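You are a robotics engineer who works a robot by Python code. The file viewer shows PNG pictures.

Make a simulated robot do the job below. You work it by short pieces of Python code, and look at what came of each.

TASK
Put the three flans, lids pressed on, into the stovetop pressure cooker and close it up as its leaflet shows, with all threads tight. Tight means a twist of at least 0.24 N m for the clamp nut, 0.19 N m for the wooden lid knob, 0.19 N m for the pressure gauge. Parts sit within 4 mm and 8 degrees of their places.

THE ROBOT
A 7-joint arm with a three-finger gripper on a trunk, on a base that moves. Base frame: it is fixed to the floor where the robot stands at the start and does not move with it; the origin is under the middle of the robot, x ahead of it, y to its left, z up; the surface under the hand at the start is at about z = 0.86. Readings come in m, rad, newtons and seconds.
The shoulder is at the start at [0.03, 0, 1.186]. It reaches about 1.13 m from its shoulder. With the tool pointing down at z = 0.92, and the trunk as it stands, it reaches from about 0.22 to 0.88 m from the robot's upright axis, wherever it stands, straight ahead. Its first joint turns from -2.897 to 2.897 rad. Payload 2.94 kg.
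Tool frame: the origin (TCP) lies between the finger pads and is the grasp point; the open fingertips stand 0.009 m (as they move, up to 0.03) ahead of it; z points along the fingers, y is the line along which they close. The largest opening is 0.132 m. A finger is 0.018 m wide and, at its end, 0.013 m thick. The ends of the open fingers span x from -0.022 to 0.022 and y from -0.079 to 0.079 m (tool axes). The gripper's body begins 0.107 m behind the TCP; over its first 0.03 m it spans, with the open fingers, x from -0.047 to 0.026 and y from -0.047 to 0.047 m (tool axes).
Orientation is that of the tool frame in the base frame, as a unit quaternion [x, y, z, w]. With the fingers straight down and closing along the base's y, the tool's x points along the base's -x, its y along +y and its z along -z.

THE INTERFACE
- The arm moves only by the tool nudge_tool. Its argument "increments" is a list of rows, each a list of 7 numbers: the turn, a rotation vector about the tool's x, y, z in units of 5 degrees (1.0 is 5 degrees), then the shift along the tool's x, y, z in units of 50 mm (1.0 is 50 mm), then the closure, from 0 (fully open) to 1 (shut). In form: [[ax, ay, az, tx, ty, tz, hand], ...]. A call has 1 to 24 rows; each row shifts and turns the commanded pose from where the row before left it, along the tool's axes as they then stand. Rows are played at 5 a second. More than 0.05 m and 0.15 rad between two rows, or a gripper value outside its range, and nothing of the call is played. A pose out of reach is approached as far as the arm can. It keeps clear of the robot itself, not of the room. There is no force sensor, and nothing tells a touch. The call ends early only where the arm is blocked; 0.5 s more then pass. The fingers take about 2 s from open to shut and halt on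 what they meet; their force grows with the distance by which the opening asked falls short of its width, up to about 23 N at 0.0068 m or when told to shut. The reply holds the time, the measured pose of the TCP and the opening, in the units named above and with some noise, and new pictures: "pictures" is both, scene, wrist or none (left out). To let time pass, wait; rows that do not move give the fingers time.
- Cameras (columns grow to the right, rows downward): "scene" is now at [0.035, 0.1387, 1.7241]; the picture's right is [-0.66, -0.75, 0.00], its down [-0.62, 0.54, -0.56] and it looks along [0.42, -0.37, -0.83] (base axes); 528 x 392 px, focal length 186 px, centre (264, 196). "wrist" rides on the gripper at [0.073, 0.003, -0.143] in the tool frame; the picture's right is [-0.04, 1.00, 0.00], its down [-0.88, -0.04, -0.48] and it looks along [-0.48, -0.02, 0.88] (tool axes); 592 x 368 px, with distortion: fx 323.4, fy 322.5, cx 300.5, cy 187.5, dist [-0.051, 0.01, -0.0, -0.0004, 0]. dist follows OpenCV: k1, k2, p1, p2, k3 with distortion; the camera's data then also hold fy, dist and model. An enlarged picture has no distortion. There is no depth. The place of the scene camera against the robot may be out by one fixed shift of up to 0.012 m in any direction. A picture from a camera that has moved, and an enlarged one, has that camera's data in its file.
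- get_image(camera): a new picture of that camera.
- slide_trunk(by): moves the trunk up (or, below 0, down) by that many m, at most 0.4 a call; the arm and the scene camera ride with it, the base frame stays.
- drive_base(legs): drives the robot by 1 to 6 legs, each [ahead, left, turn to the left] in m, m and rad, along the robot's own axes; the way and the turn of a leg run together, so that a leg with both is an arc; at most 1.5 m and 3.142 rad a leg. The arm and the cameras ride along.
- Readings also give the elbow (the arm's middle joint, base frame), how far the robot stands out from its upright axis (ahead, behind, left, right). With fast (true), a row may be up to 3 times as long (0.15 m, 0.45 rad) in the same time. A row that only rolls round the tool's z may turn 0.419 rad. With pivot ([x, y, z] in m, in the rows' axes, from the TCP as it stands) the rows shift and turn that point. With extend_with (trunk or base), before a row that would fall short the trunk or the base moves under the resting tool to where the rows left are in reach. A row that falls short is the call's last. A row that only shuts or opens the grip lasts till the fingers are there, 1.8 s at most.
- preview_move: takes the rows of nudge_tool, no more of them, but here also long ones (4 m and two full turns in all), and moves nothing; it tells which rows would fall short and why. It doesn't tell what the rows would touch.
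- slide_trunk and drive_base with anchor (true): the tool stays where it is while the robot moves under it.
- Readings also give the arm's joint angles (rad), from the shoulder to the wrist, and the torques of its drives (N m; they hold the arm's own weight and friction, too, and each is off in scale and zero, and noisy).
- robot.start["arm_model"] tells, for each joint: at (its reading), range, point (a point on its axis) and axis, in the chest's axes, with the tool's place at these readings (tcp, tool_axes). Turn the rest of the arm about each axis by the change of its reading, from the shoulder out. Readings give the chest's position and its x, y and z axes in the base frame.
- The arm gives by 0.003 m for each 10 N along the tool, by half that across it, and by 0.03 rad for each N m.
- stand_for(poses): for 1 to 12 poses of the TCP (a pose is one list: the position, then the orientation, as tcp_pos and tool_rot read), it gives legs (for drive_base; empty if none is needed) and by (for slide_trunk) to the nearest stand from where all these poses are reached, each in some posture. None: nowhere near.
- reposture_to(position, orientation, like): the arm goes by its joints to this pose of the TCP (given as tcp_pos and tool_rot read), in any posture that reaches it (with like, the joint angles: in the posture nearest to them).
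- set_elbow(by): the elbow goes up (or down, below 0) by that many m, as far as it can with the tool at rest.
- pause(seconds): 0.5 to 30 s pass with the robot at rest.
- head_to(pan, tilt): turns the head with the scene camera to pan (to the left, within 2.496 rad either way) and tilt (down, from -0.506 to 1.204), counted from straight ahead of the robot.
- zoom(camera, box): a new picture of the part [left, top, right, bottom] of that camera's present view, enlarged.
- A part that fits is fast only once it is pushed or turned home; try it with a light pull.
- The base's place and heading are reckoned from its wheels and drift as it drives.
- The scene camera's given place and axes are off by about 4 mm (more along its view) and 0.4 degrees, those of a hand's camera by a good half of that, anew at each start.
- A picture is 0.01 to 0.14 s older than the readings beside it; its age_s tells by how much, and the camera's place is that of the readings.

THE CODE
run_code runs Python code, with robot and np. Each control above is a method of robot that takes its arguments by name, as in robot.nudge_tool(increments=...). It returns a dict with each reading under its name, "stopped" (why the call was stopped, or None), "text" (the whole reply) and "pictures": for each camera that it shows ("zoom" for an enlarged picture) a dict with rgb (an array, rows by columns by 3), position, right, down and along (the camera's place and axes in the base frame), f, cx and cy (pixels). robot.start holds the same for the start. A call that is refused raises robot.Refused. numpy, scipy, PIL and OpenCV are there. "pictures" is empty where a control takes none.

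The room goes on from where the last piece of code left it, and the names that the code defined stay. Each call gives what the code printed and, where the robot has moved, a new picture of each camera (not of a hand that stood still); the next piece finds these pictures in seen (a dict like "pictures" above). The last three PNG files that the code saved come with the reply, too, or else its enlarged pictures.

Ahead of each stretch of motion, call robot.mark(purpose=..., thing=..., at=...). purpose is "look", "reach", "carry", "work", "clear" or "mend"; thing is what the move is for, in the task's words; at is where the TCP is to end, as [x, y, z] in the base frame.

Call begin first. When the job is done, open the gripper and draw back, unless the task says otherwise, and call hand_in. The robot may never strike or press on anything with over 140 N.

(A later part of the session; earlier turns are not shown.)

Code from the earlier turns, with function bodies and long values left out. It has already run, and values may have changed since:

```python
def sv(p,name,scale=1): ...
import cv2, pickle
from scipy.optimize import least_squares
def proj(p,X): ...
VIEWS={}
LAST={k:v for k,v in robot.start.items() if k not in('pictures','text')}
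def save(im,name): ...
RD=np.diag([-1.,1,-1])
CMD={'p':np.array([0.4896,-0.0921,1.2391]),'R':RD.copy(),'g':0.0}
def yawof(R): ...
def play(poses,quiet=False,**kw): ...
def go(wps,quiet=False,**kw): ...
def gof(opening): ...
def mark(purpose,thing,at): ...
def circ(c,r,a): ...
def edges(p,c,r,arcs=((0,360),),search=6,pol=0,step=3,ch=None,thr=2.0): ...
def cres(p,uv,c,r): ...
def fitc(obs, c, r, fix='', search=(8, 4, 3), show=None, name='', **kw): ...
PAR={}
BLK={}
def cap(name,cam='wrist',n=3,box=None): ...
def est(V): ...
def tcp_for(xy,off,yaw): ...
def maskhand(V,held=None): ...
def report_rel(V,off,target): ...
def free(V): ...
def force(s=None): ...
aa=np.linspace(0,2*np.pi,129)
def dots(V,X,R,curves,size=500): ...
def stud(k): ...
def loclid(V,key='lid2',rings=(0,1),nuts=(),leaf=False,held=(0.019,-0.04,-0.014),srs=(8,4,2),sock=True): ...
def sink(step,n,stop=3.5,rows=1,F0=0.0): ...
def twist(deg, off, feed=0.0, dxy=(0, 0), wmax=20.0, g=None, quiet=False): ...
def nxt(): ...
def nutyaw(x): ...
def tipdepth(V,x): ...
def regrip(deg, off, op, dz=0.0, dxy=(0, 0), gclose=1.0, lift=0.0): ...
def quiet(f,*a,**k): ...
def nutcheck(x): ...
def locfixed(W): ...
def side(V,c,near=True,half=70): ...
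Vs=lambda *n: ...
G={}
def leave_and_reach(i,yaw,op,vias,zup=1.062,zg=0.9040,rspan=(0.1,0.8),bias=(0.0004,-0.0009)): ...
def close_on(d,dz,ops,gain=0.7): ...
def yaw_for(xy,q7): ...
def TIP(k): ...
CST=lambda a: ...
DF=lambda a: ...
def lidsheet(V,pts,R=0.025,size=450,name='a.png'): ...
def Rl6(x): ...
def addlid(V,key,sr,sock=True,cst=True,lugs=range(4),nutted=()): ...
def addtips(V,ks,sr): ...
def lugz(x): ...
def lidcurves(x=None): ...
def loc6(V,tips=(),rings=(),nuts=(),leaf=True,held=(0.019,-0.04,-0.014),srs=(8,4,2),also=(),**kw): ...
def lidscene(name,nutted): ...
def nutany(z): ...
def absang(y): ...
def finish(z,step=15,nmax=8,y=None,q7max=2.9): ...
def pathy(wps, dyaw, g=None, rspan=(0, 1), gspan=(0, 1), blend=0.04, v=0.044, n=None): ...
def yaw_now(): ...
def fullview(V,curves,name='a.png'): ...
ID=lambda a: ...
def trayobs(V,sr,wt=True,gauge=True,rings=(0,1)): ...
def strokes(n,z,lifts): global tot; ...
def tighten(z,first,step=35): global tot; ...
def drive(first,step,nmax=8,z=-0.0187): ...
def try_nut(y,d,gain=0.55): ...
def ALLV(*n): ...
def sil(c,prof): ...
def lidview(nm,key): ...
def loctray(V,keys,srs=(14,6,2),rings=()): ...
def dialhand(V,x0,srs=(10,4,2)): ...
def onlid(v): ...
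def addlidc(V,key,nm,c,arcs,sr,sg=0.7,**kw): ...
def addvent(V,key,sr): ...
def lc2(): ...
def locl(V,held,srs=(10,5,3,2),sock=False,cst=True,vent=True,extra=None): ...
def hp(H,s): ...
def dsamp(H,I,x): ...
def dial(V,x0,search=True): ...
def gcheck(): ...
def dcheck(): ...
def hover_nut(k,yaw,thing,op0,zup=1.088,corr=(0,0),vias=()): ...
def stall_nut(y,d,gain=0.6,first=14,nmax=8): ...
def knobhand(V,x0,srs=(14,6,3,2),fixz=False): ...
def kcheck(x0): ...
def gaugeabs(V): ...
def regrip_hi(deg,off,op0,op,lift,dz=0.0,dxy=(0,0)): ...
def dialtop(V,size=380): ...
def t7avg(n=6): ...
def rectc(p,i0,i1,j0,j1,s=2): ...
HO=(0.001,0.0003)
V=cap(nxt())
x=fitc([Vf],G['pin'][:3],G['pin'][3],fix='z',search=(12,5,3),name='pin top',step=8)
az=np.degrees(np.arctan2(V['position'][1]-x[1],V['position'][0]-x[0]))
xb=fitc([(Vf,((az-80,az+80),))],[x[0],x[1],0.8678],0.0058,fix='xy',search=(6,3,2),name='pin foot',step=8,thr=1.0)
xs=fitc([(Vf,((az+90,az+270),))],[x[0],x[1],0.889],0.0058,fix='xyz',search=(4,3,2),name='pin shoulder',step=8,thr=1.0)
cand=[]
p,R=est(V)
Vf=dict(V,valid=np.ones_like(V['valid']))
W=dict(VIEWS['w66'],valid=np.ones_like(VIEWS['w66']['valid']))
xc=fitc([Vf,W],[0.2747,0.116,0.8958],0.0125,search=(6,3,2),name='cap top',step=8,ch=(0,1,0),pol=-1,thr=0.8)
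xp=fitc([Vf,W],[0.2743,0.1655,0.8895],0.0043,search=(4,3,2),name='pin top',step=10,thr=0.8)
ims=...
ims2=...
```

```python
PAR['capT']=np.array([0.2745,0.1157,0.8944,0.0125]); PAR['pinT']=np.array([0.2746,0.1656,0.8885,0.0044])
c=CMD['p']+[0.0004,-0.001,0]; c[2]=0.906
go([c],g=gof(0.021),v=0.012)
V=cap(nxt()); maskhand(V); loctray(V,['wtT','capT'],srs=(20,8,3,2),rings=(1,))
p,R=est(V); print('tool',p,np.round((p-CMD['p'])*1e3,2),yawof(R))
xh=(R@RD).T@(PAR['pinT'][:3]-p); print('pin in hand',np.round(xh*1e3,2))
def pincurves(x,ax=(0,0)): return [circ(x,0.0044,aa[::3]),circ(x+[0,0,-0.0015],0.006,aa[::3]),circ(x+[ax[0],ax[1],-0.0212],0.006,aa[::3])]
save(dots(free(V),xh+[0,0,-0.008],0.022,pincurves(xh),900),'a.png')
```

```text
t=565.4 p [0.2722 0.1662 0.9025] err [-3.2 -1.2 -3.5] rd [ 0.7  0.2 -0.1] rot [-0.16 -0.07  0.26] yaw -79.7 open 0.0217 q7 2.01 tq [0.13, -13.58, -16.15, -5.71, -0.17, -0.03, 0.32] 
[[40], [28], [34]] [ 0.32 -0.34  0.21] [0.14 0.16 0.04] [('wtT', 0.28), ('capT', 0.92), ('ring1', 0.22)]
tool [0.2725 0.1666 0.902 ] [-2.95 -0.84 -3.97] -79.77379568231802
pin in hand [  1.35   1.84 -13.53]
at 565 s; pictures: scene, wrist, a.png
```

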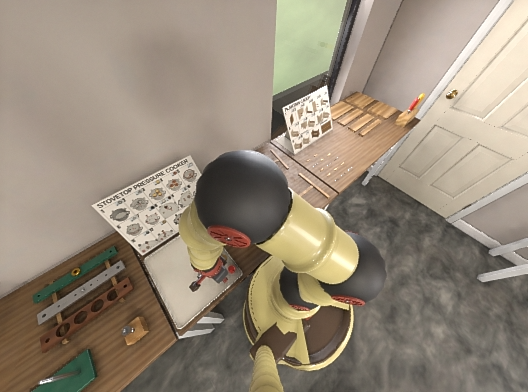

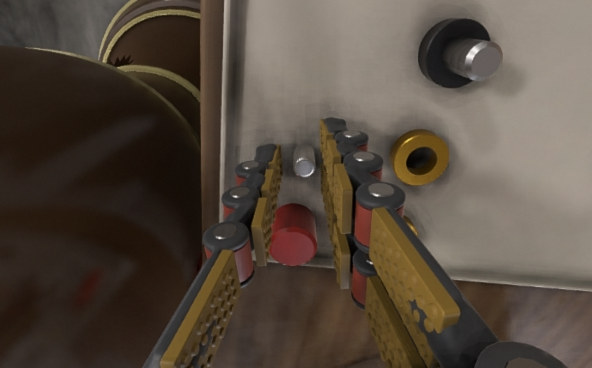

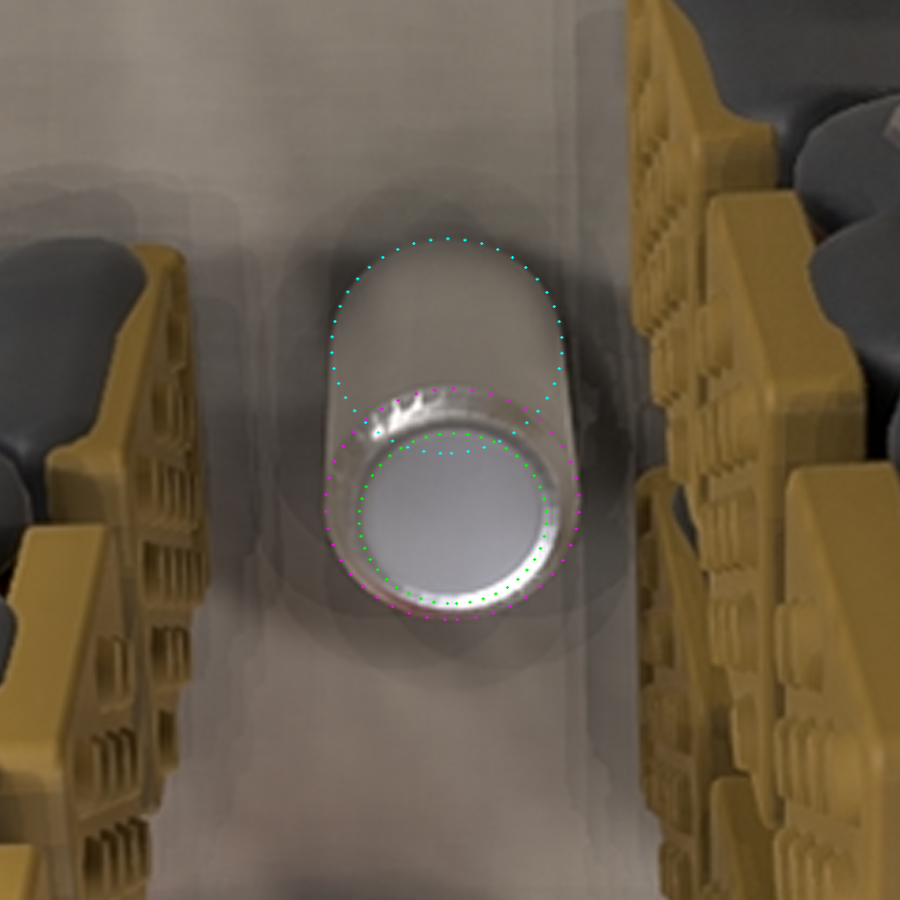

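```python
close_on((0.0007,0.0),0.0007,(0.018,0.015),gain=0.7)
V=cap(nxt())
def pinhand(V,x0,srs=(8,4,2),fixz=True):
    H=free(V); x=np.array(x0,float)
    for sr in srs:
        e=edges(H,x,0.0043,((0,360),),sr,step=10,thr=1.0)
        f=lambda z:np.r_[cres(H,e,z,0.0043),(z[2]-x0[2])/(1e-5 if fixz else 5e-4)]
        x=least_squares(f,x,loss='cauchy',f_scale=max(0.7,sr/5),x_scale=1e-3).x
    print('   pin top in hand',np.round(x*1e3,2),len(e),'med %.2f'%np.median(np.abs(f(x)))); return x
maskhand(V); loctray(V,['wtT'],srs=(14,8,3,2),rings=(1,))
p,R=est(V); xh=(R@RD).T@(PAR['pinT'][:3]-p); print('where it stood, in hand',np.round(xh*1e3,2))
xpin=pinhand(V,xh)
save(dots(free(V),xpin+[0,0,-0.008],0.022,pincurves(xpin),900),'a.png')
```

```text
t=566.5 p [0.2741 0.1648 0.9038] err [-1.9 -2.7 -2.9] rd [-0.3  2.1 -1.5] rot [-0.02 -0.15  0.2 ] yaw -79.8 open 0.0102 q7 2.00 tq [0.27, -12.64, -16.15, -5.38, -0.1, 0.04, 0.18] 
[[43], [45]] [ 0.51 -1.69 -0.09] [0.18 0.2  0.1 ] [('wtT', 0.16), ('ring1', 0.11)]
where it stood, in hand [  0.84   0.11 -14.54]
   pin top in hand [  1.42   0.92 -14.54] 22 med 0.33
at 567 s; pictures: scene, wrist, a.png
```

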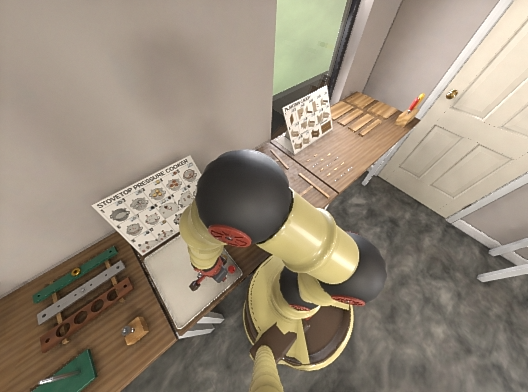

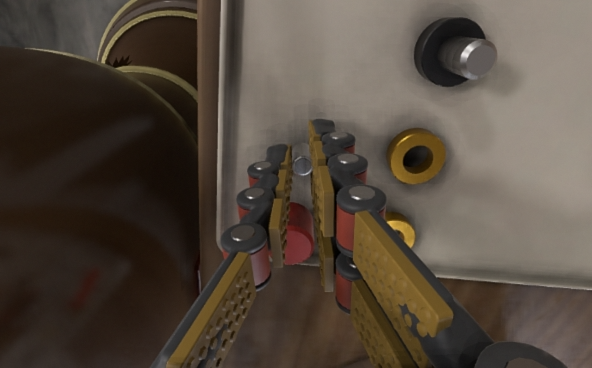

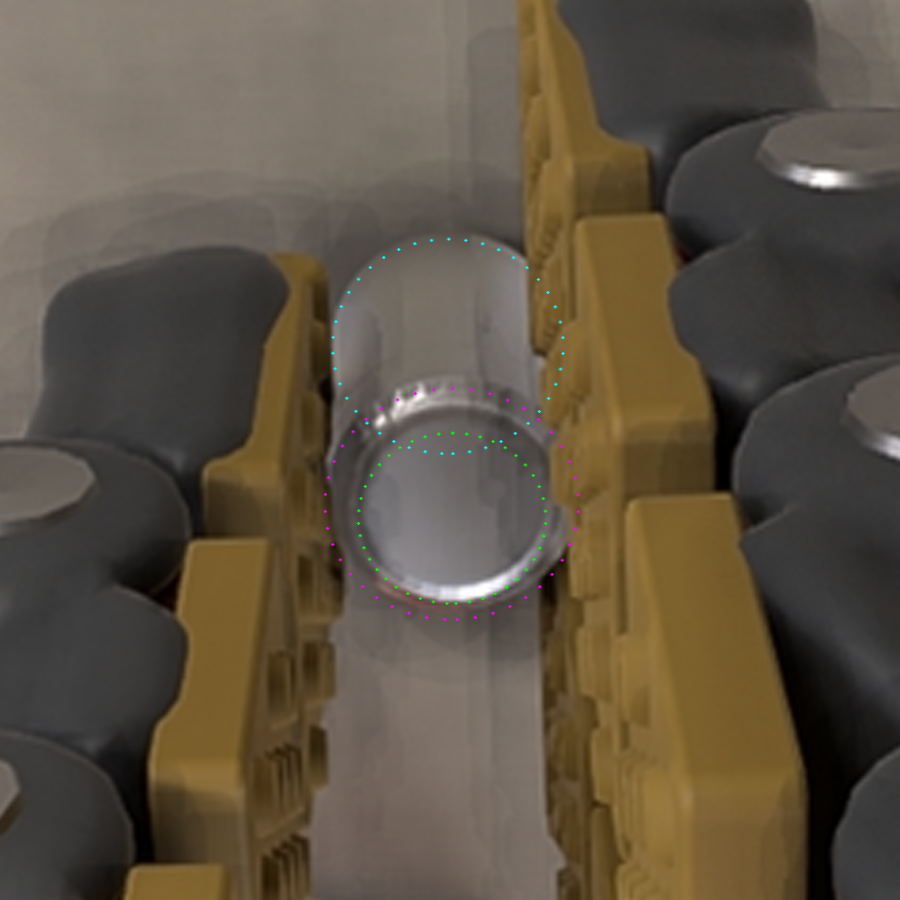

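```python
PINO=(0.0009,0.00095); SK=onlid((0.062*np.cos(2*np.pi/3),0.062*np.sin(2*np.pi/3),0.0242)); print(SK)
t=tcp_for(SK,PINO,-80)+[0.0012,0.0015]; c=CMD['p'].copy()
mark('carry','grey pin',[*t,1.048])
go([[c[0],c[1],1.095],[t[0],t[1],1.095],[t[0],t[1],1.067]],v=0.042,blend=0.045)
V=cap(nxt()); sv(V,'a.png',1)
```

```text
[ 0.3864 -0.0706  1.0202]
t=569.5 p [ 0.3865 -0.0704  1.0639] err [-0.1 -2.  -3.1] rd [-0.9  1.6  0.5] rot [-0.15 -0.22  0.22] yaw -79.8 open 0.0102 q7 1.20 tq [0.95, -12.34, -15.98, -11.08, 0.07, -0.08, 0.23]
at 570 s; pictures: scene, wrist, a.png
```

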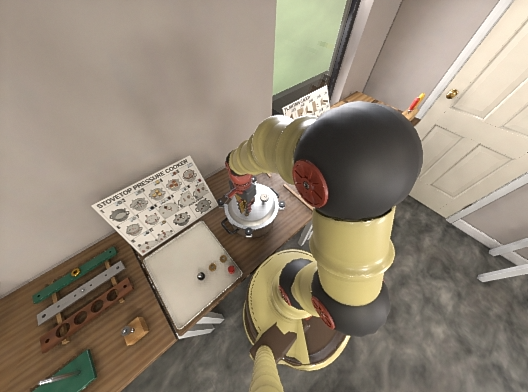

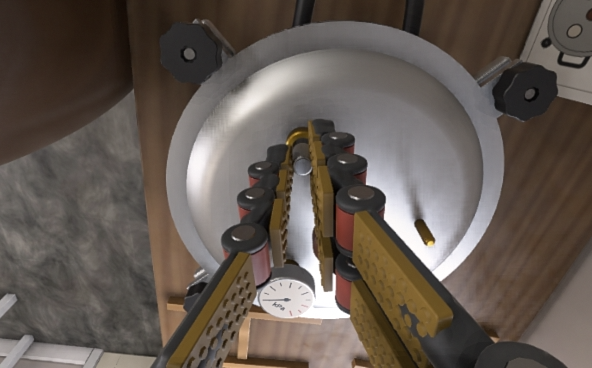

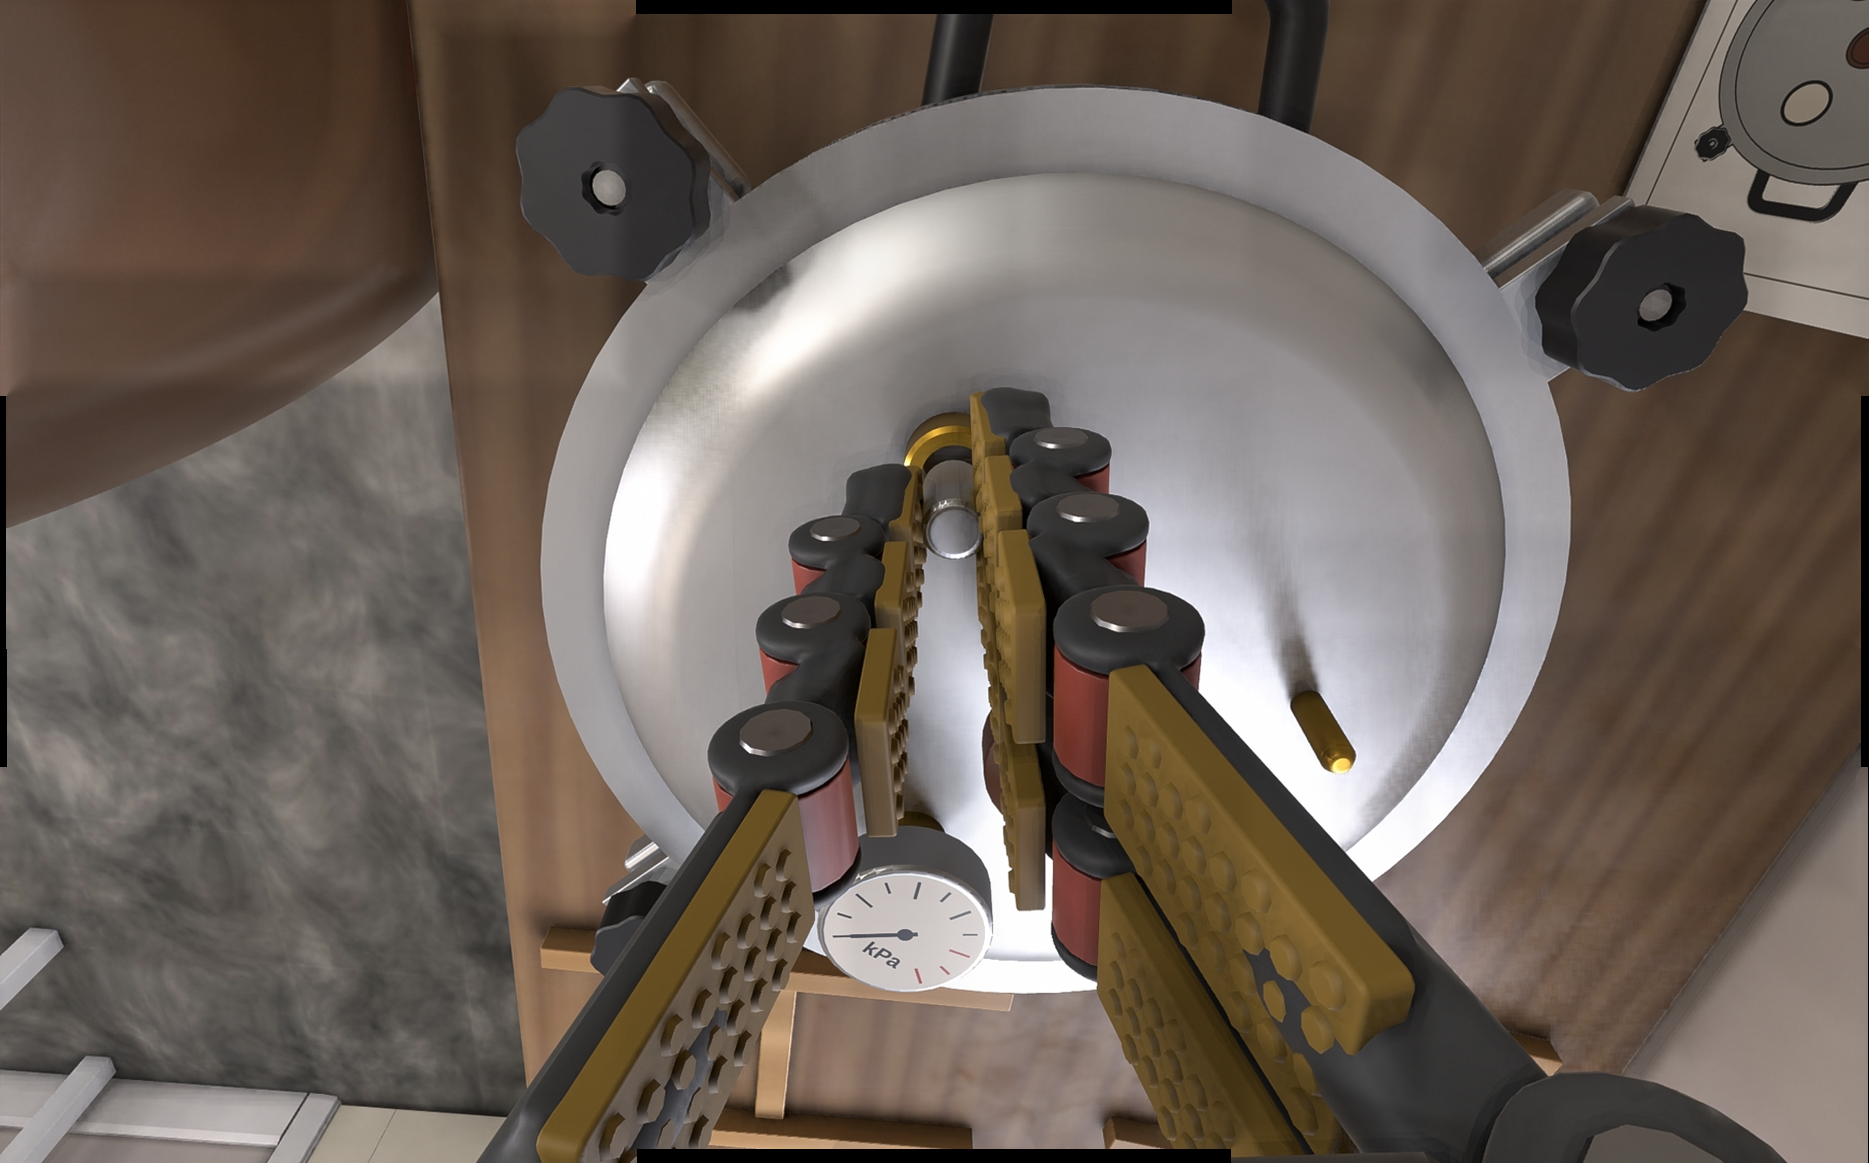

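```python
PHELD=(0.009,-0.014,-0.038)
def sockcurves(): 
    s=np.array([0.062*np.cos(2*np.pi/3),0.062*np.sin(2*np.pi/3)])
    return [np.array([onlid(q) for q in circ([*s,z],r,aa[::3])]) for z,r in ((0.0242,0.0067),(0.0232,0.01025),(0.015,0.01025))]
def pinview(V,x=None):
    x=np.array([*PINO,-0.0145]) if x is None else x
    locl(V,PHELD,srs=(16,8,3,2),sock=False,cst=False); p,R=est(V)
    d=report_rel(V,[x[0],x[1],-0.0365],SK); print('foot over socket top %.2f'%((p[2]-0.0365-SK[2])*1e3))
    W=lambda c:p+c@(R@RD).T
    save(dots(V,SK+[0,0,0.008],0.024,sockcurves()+[W(c) for c in pincurves(x)],1000),'a.png'); return d
d=pinview(V)
```

```text
loc {'fl': 73, 'foot': 41} [0, 0] 0 v [-1.02 -0.74 -1.69] sd [0.24 0.19 0.06] [('lidfl', 0.39), ('lidfoot', 0.86)]
tool [ 0.3852 -0.0688  1.0648] tool-cmd mm [-1.32 -0.38 -2.17] tilt [-0.02 -0.21  0.21] needed shift mm [-0.01 -1.11]
foot over socket top 8.17
at 570 s; pictures: a.png
```

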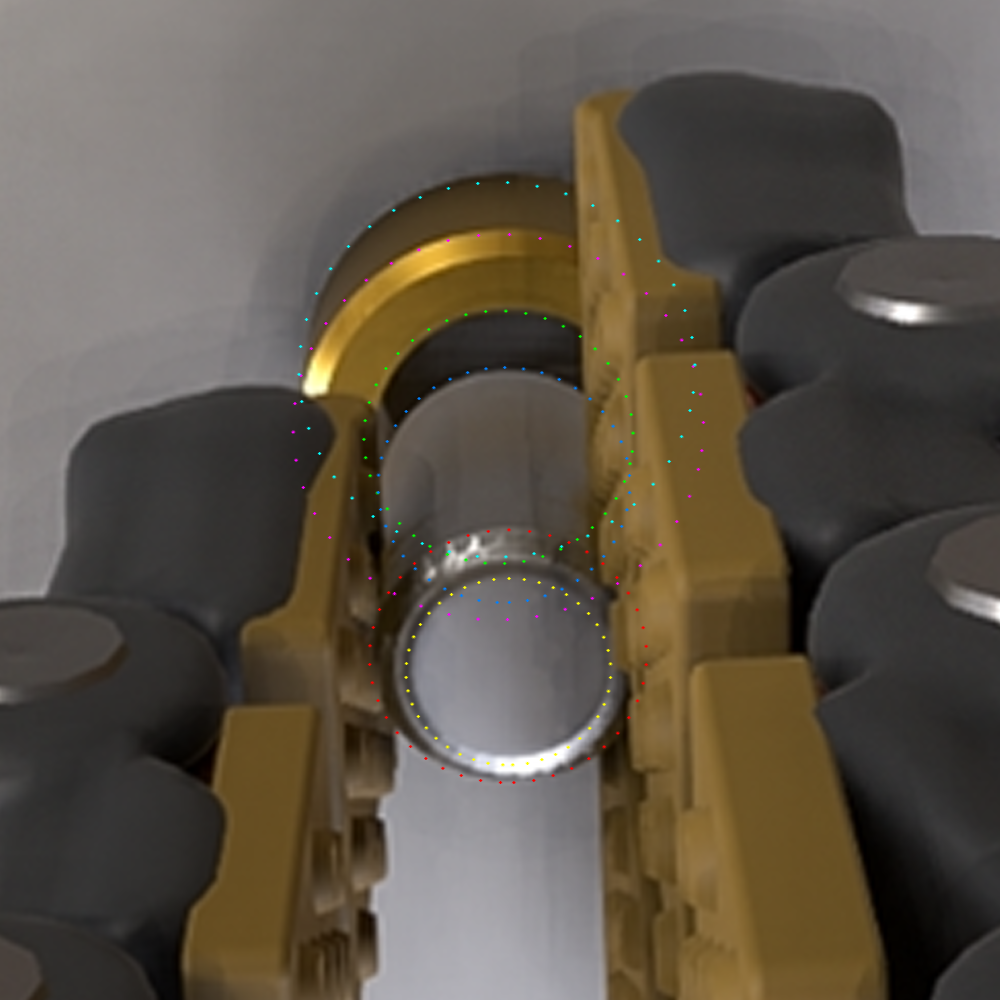

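```python
vs=[]
for k in ['w%d'%i for i in range(101,115)]:
    v=VIEWS.get(k)
    if v is None or 'v_'+k not in PAR: continue
    uv=proj(v,SK[None])[0].astype(int)
    ok=v['valid'][uv[1]-30:uv[1]+30,uv[0]-30:uv[0]+30].mean()
    print(k,uv,round(float(ok),2),np.round(v['position'],3))
    if ok>0.9: vs.append(v)
xi=fitc(vs,SK,0.0066,search=(4,3,2),name='bore',step=10,pol=1)
print(np.round((xi[:3]-SK)*1e3,2))
ims=[dots(v,SK,0.017,[circ(xi[:3],xi[3],aa[::4]),circ(xi[:3]-[0,0,0.001],0.0105,aa[::4]),circ(xi[:3]-[0,0,0.010],0.0105,aa[::4]),circ(xi[:3]-[0,0,0.010],xi[3],aa[::4])],480) for v in vs[:8]]
while len(ims)%4: ims.append(np.zeros_like(ims[0]))
save(np.vstack([np.hstack(ims[i:i+4]) for i in range(0,len(ims),4)]),'a.png')
```

```text
w101 [838 667] 0.42 [ 0.476 -0.166  1.221]
w102 [852 677] 0.68 [ 0.479 -0.164  1.217]
w103 [847 697] 0.65 [ 0.478 -0.163  1.208]
w104 [733 632] 0.0 [ 0.491 -0.13   1.206]
w105 [850 698] 0.7 [ 0.476 -0.164  1.206]
w106 [725 632] 1.0 [ 0.489 -0.132  1.205]
w107 [731 632] 0.0 [ 0.489 -0.13   1.205]
w108 [850 704] 0.73 [ 0.477 -0.165  1.206]
w109 [729 638] 0.0 [ 0.49  -0.129  1.205]
w110 [641 485] 1.0 [ 0.479 -0.084  1.204]
w111 [736 657] 0.0 [ 0.491 -0.132  1.203]
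w112 [855 711] 0.84 [ 0.473 -0.164  1.201]
w113 [648 520] 0.95 [ 0.484 -0.097  1.2  ]
w114 [702 624] 0.0 [ 0.491 -0.121  1.201]
bore c [ 0.3861 -0.0706  1.0192] r 0.0068 n [1, 36, 27] med|res| 0.06 px inl 1.00
[-0.34  0.02 -0.91]
at 570 s; pictures: a.png
```

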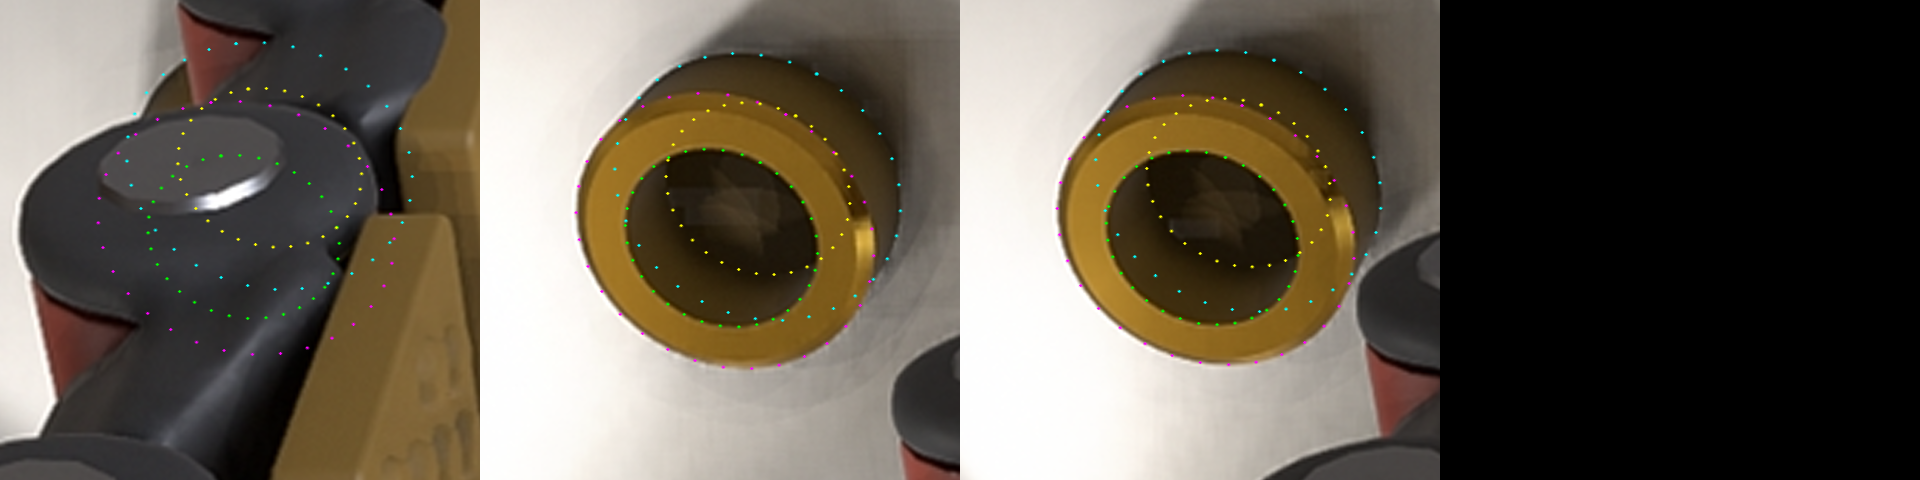

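```python
SKZ=1.0195
def sockhand(V,arcs=((-70,15),),srs=(6,3,2)):
    # socket's top centre in the hand frame, its height taken from the lid fit; arcs in degrees round the camera's side
    H=free(V); p,R=est(V); x=(R@RD).T@(np.array([*SK[:2],SKZ])-p); x0=x.copy()
    A=lambda a:tuple((180-b,180-a_) for a_,b in a)
    cs=[(0,0.0068,dict(pol=1)),(-0.010,0.0105,dict(pol=1))]
    for sr in srs:
        E=[edges(H,x+[0,0,dz],r_,A(arcs),sr,step=5,thr=1.0,**kw) for dz,r_,kw in cs]
        f=lambda z:np.concatenate([cres(H,e,[z[0],z[1],x0[2]+dz],r_) for e,(dz,r_,_) in zip(E,cs) if len(e)])
        x[:2]=least_squares(f,x[:2],loss='cauchy',f_scale=0.7,x_scale=1e-3).x
    print('   socket in hand',np.round(x*1e3,2),'model',np.round(x0*1e3,2),[len(e) for e in E],'med %.2f'%np.median(np.abs(f(x[:2]))))
    sockhand.c=[circ(x,0.0068,aa[::3]),circ(x+[0,0,-0.001],0.0105,aa[::3]),circ(x+[0,0,-0.010],0.0105,aa[::3])]; sockhand.E=E
    return x
xs=sockhand(V,((-25,65),))
im=dots(free(V),xs+[0,0,0.008],0.022,sockhand.c+pincurves(np.array([*PINO,-0.0145])),1000); save(im,'a.png')
print([np.round(e[[0,-1]]) for e in sockhand.E])
```

```text
socket in hand [  2.25   1.27 -45.33] model [  1.98   0.71 -45.33] [16, 9] med 0.17
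[array([[980., 460.],
       [941., 447.]]), array([[968., 413.],
       [934., 415.]])]
at 570 s; pictures: a.png
```

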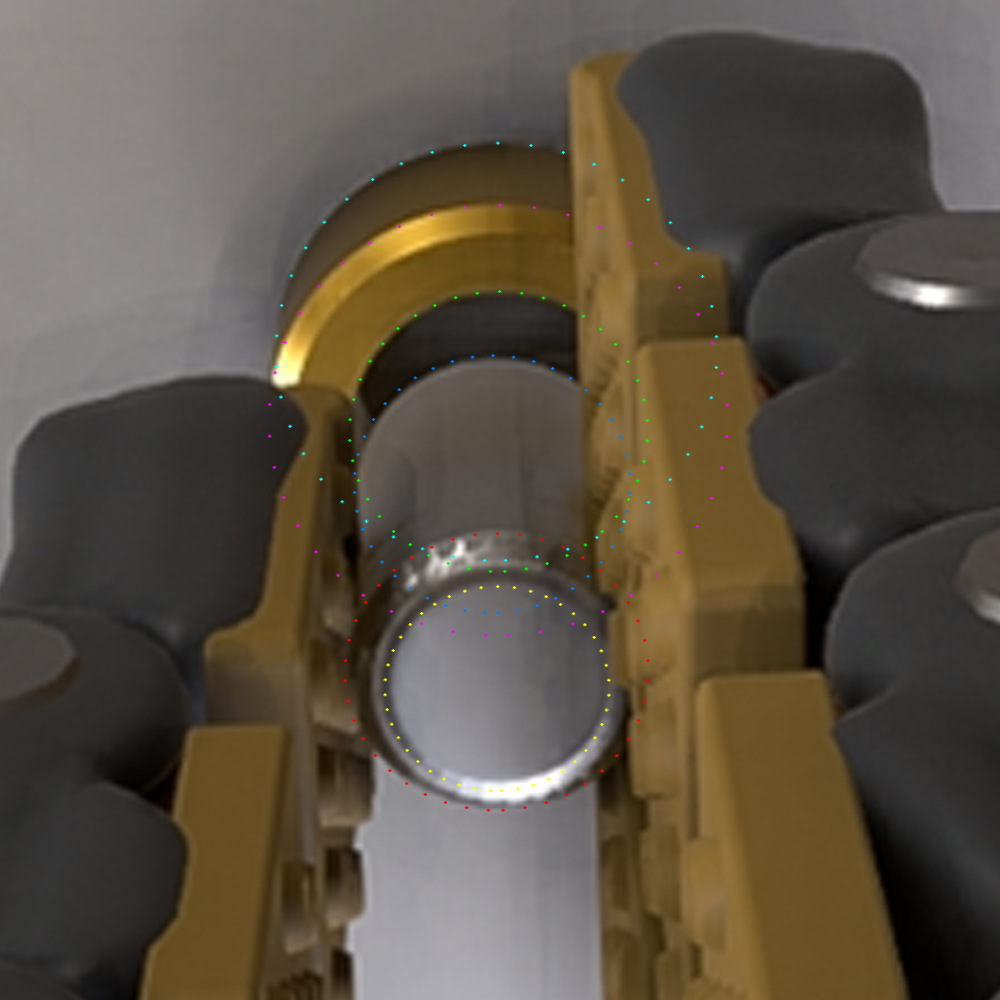

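```python
go([CMD['p']+[0.0001,-0.0006,-0.0072]],v=0.006)
V=cap(nxt()); quiet(locl,V,PHELD,srs=(16,8,3,2),sock=False,cst=False); p,R=est(V); print(p,np.round((p-CMD['p'])*1e3,2))
xs=sockhand(V,((-20,65),))
save(dots(free(V),xs+[0,0,0.008],0.022,sockhand.c+pincurves(np.array([*PINO,-0.0145])),1000),'a.png'); print(force())
```

```text
t=570.7 p [ 0.3845 -0.071   1.0558] err [-2.1 -1.9 -4. ] rd [-0.5  1.4  0.5] rot [ 0.04 -0.15  0.21] yaw -79.8 open 0.0102 q7 1.19 tq [0.52, -13.03, -16.79, -10.41, -0.12, -0.07, 0.28] 
[ 0.3848 -0.0706  1.0568] [-1.82 -1.55 -2.97]
   socket in hand [  0.72   1.72 -37.34] model [  0.4    1.45 -37.34] [7, 10] med 0.47
[0.2235 0.5519 0.5497]
at 571 s; pictures: scene, wrist, a.png
```

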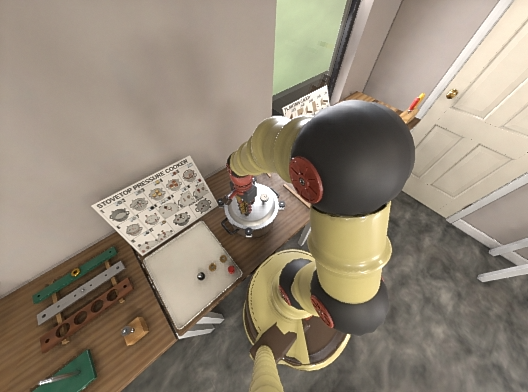

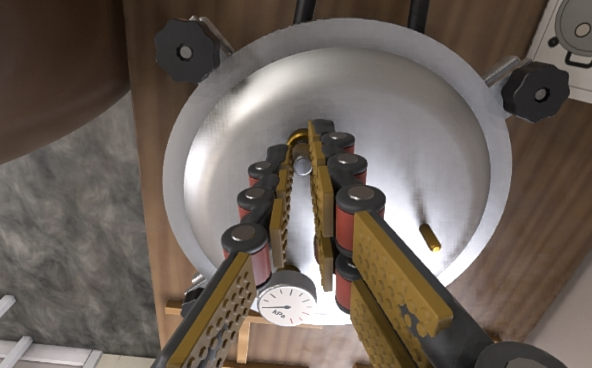

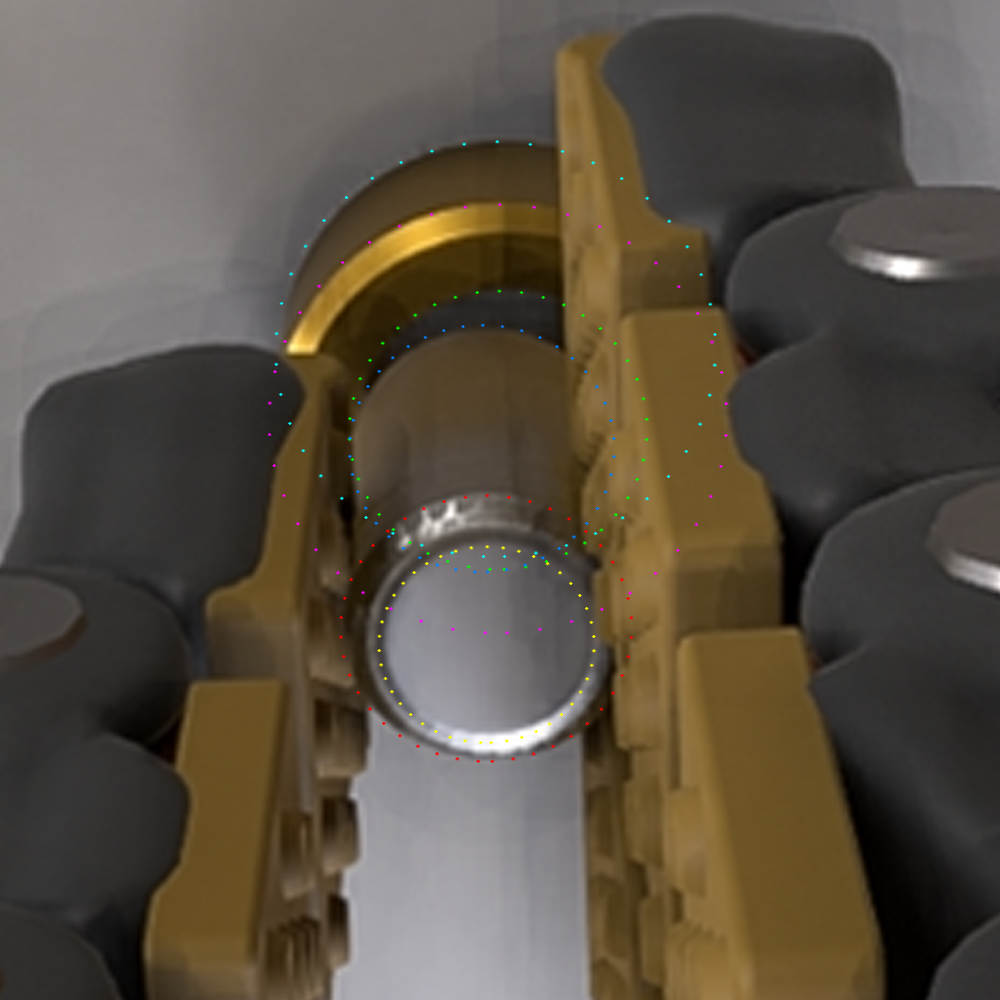

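```python
go([CMD['p']+[0.0006,0.0002,-0.004]],v=0.003); F=force(); print(F)
if F[2]<3.5: hit=sink(0.003,3,stop=4.0)
V=cap(nxt()); quiet(locl,V,PHELD,srs=(16,8,3,2),sock=False,cst=False); p,R=est(V); print(p,np.round((p-CMD['p'])*1e3,2))
xs=sockhand(V,((-20,65),))
save(dots(free(V),xs+[0,0,0.008],0.022,sockhand.c+pincurves(np.array([*PINO,-0.0145])),1000),'a.png')
```

```text
t=572.4 p [ 0.3854 -0.0694  1.0513] err [-1.8 -0.5 -4.5] rd [ 0.2 -0.3  1.2] rot [-0.11 -0.06  0.2 ] yaw -79.8 open 0.0102 q7 1.20 tq [-1.29, -12.76, -16.55, -10.93, 0.64, -0.46, 0.15] 
[-2.1751 -3.4801  2.1487]
  cmd z 1.0528 meas 1.0510 1.0500 F [-1.2 -4.7  0.7] t7 0.22
  cmd z 1.0498 meas 1.0470 1.0458 F [-2.  -3.9  1.3] t7 0.21
  cmd z 1.0468 meas 1.0450 1.0450 F [-0.7 -4.5  2.6] t7 0.22
[ 0.3859 -0.0695  1.0458] [-1.27 -0.72 -1.01]
   socket in hand [  1.38   0.52 -26.29] model [  1.07   0.17 -26.29] [6, 10] med 0.36
at 574 s; pictures: scene, wrist, a.png
```

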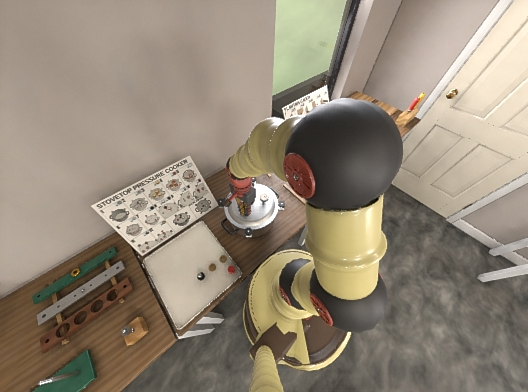

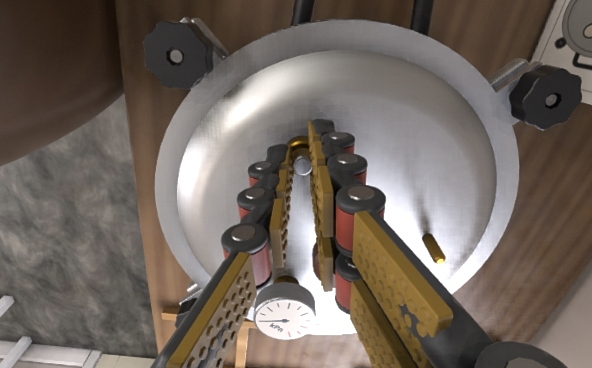

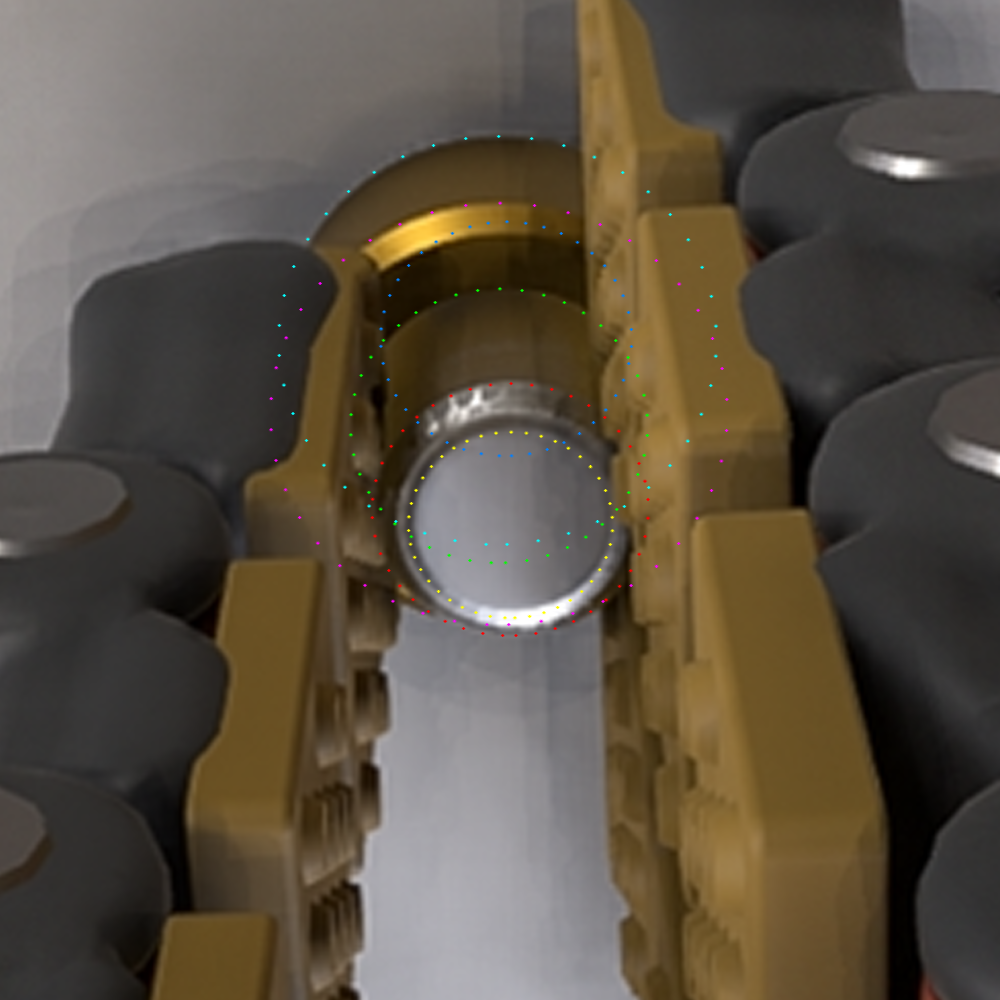

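```python
mark('work','grey pin',CMD['p']+[0,0,-0.002])
go([CMD['p']+[0.0,-0.0009,-0.002]],v=0.003); print(force())
V=cap(nxt()); quiet(locl,V,PHELD,srs=(8,3,2),sock=False,cst=False); p,R=est(V); print(p,np.round((p-CMD['p'])*1e3,2))
xs=sockhand(V,((-20,65),))
save(dots(free(V),xs+[0,0,0.008],0.022,sockhand.c+pincurves(np.array([*PINO,-0.0145])),1000),'a.png')
```

```text
t=574.3 p [ 0.3863 -0.0697  1.0449] err [-1.  -0.   0.1] rd [-0.6  1.3 -0. ] rot [ 0.04 -0.2   0.26] yaw -79.7 open 0.0102 q7 1.19 tq [1.05, -10.01, -15.45, -9.32, 0.2, -0.75, 0.21] 
[-2.6021 -0.2775  7.5553]
[ 0.386  -0.0697  1.0458] [-1.23  0.06  0.96]
   socket in hand [  1.33   1.19 -26.26] model [  1.06   0.14 -26.26] [4, 8] med 0.29
at 574 s; pictures: scene, wrist, a.png
```

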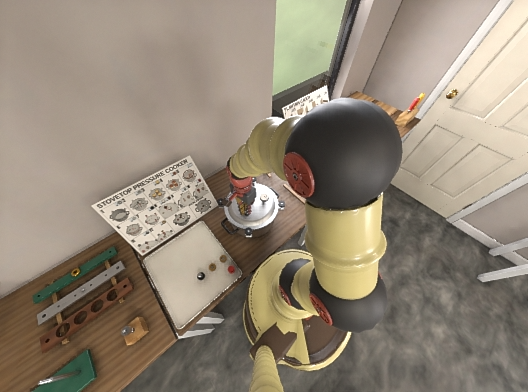

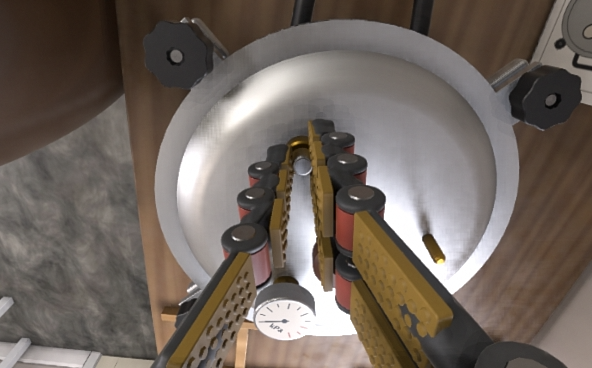

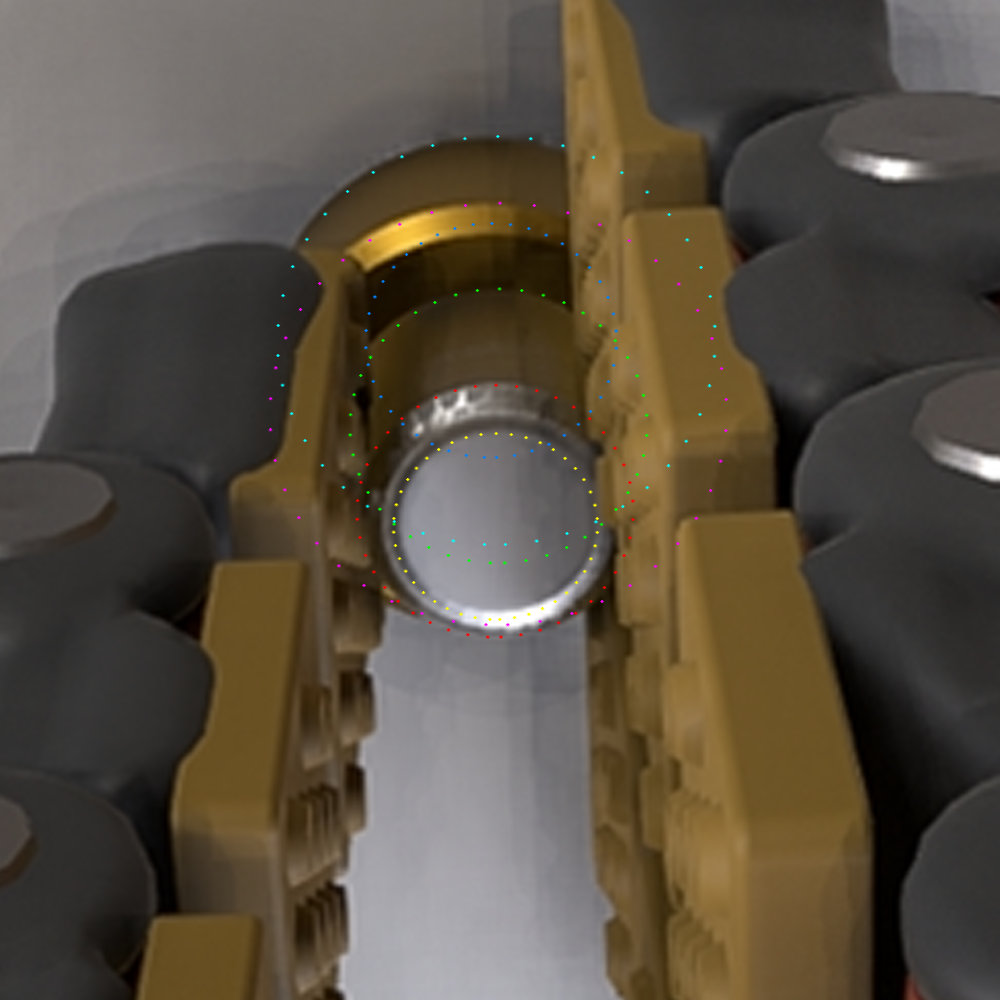

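```python
c=CMD['p']+[0,0,0.003]; mark('clear','grey pin',[c[0],c[1],1.09])
play([(c,CMD['R'],gof(0.022)),(c,CMD['R'],gof(0.0225))],quiet=True); print('open',LAST['opening'])
t=tcp_for(PAR['capT'],HO,-80)+[0.0025,0.0]
mark('reach','red cap',[*t,0.905])
go([[c[0],c[1],1.09],[t[0]+0.005,t[1]-0.01,1.08],[t[0],t[1],0.97],[t[0],t[1],0.910]],g=gof(0.047),gspan=(0.15,0.6),v=0.042,blend=0.03)
V=cap(nxt()); maskhand(V); loctray(V,['wtT','capT'],srs=(24,8,3,2),rings=(1,0))
p,R=est(V); print('tool',p,np.round((p-CMD['p'])*1e3,2),yawof(R))
xh=(R@RD).T@(PAR['capT'][:3]-p); print('cap in hand',np.round(xh*1e3,2))
def capcurves(x,ax=(0,0)): return [circ(x,0.0125,aa[::3]),circ(x+[0,0,-0.002],0.0145,aa[::3]),circ(x+[ax[0],ax[1],-0.028],0.0145,aa[::3])]
save(dots(free(V),xh+[0,0,-0.01],0.035,capcurves(xh),900),'a.png')
```

```text
open 0.0221
t=578.5 p [0.2758 0.1149 0.9045] err [-0.8 -1.7 -5.5] rd [-0.8  1.9  0.3] rot [-0.05  0.07  0.18] yaw -79.8 open 0.0468 q7 1.83 tq [-0.29, -12.15, -15.21, -5.66, -0.04, -0.15, 0.36] 
[[0], [20], [26], [0]] [ 0.4  -1.25  0.14] [0.2 0.2 0.1] [('capT', 1.12), ('ring1', 0.28)]
tool [0.2761 0.1162 0.9037] [-0.38 -0.42 -6.32] -79.78835878090942
cap in hand [ 0.22 -1.71 -9.28]
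at 579 s; pictures: scene, wrist, a.png
```

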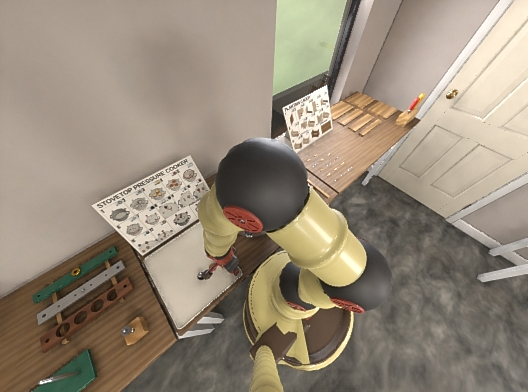

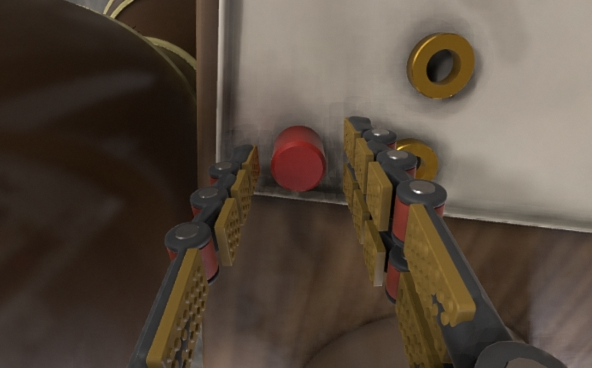

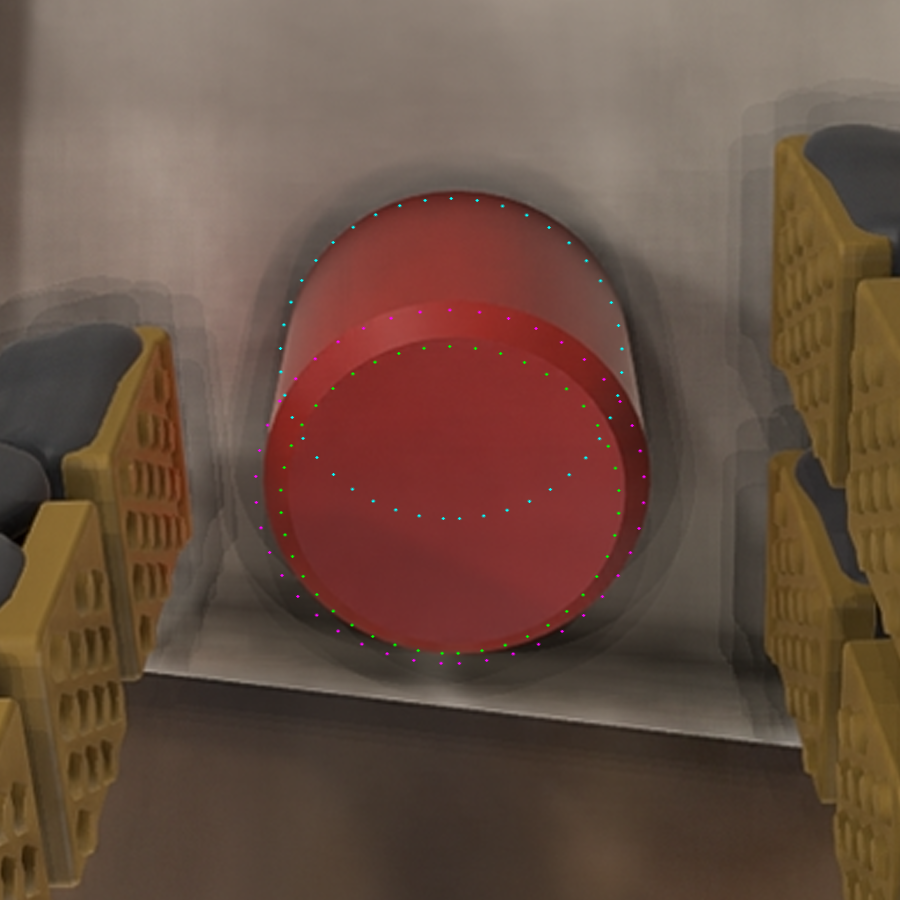

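```python
def caphand(V,x0,srs=(10,5,3,2)):
    H=free(V); x=np.array(x0[:3],float); ax=np.zeros(2)
    cs=[(0,0.0125,((120,240),),dict(pol=0)),(-0.002,0.0145,((-55,55),),dict(pol=0)),(-0.002,0.0145,((125,235),),dict(pol=0)),(-0.028,0.0145,((120,240),),dict(pol=0))]
    for sr in srs:
        E=[edges(H,x+[0,0,dz],r_,arcs,sr if i in(1,3) else min(sr,4),step=4,thr=0.8,**kw) for i,(dz,r_,arcs,kw) in enumerate(cs)]
        use=(1,3) if sr>5 else range(4)
        f=lambda z:np.concatenate([cres(H,E[i],z+[0,0,cs[i][0]],cs[i][1]) for i in use if len(E[i])]+[[(z[2]-x0[2])/5e-4]])
        x=least_squares(f,x,loss='cauchy',f_scale=max(0.7,sr/5),x_scale=1e-3).x
    print('   cap top in hand',np.round(x*1e3,2),[len(e) for e in E],[round(float(np.median(cres(H,e,x+[0,0,c_[0]],c_[1]))),2) for e,c_ in zip(E,cs) if len(e)])
    caphand.im=dots(H,x+[0,0,-0.01],0.03,capcurves(x),900); return x
xc0=caphand(V,xh)
close_on((-0.001,0.002),-0.001,(0.040,0.035),gain=1.0)
V=cap(nxt()); maskhand(V,(0.016,-0.008,-0.04)); loctray(V,[],srs=(14,8,3,2),rings=(1,))
p,R=est(V); xh=(R@RD).T@(PAR['capT'][:3]-p); print('where it stood',np.round(xh*1e3,2))
xcap=caphand(V,np.array([0.001,0.0005,xh[2]])); save(caphand.im,'a.png')
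```

```text
cap top in hand [ -0.06  -1.19 -10.33] [30, 28, 28, 27] [-0.04, -0.05, -0.06, -0.01]
t=579.8 p [0.2752 0.116  0.9043] err [-0.4 -2.7 -4.7] rd [-1.7  2.8  1. ] rot [-0.17  0.1   0.39] yaw -79.6 open 0.0279 q7 1.84 tq [0.48, -11.32, -15.58, -5.31, 0.06, 0.03, 0.27] 
[[27]] [-0.49 -1.25 -0.62] [0.22 0.24 0.33] [('ring1', 0.19)]
where it stood [ 1.66 -0.22 -9.83]
   cap top in hand [ 1.43  0.39 -9.45] [30, 28, 27, 30] [-0.09, -0.03, -0.07, 0.13]
at 580 s; pictures: scene, wrist, a.png
```

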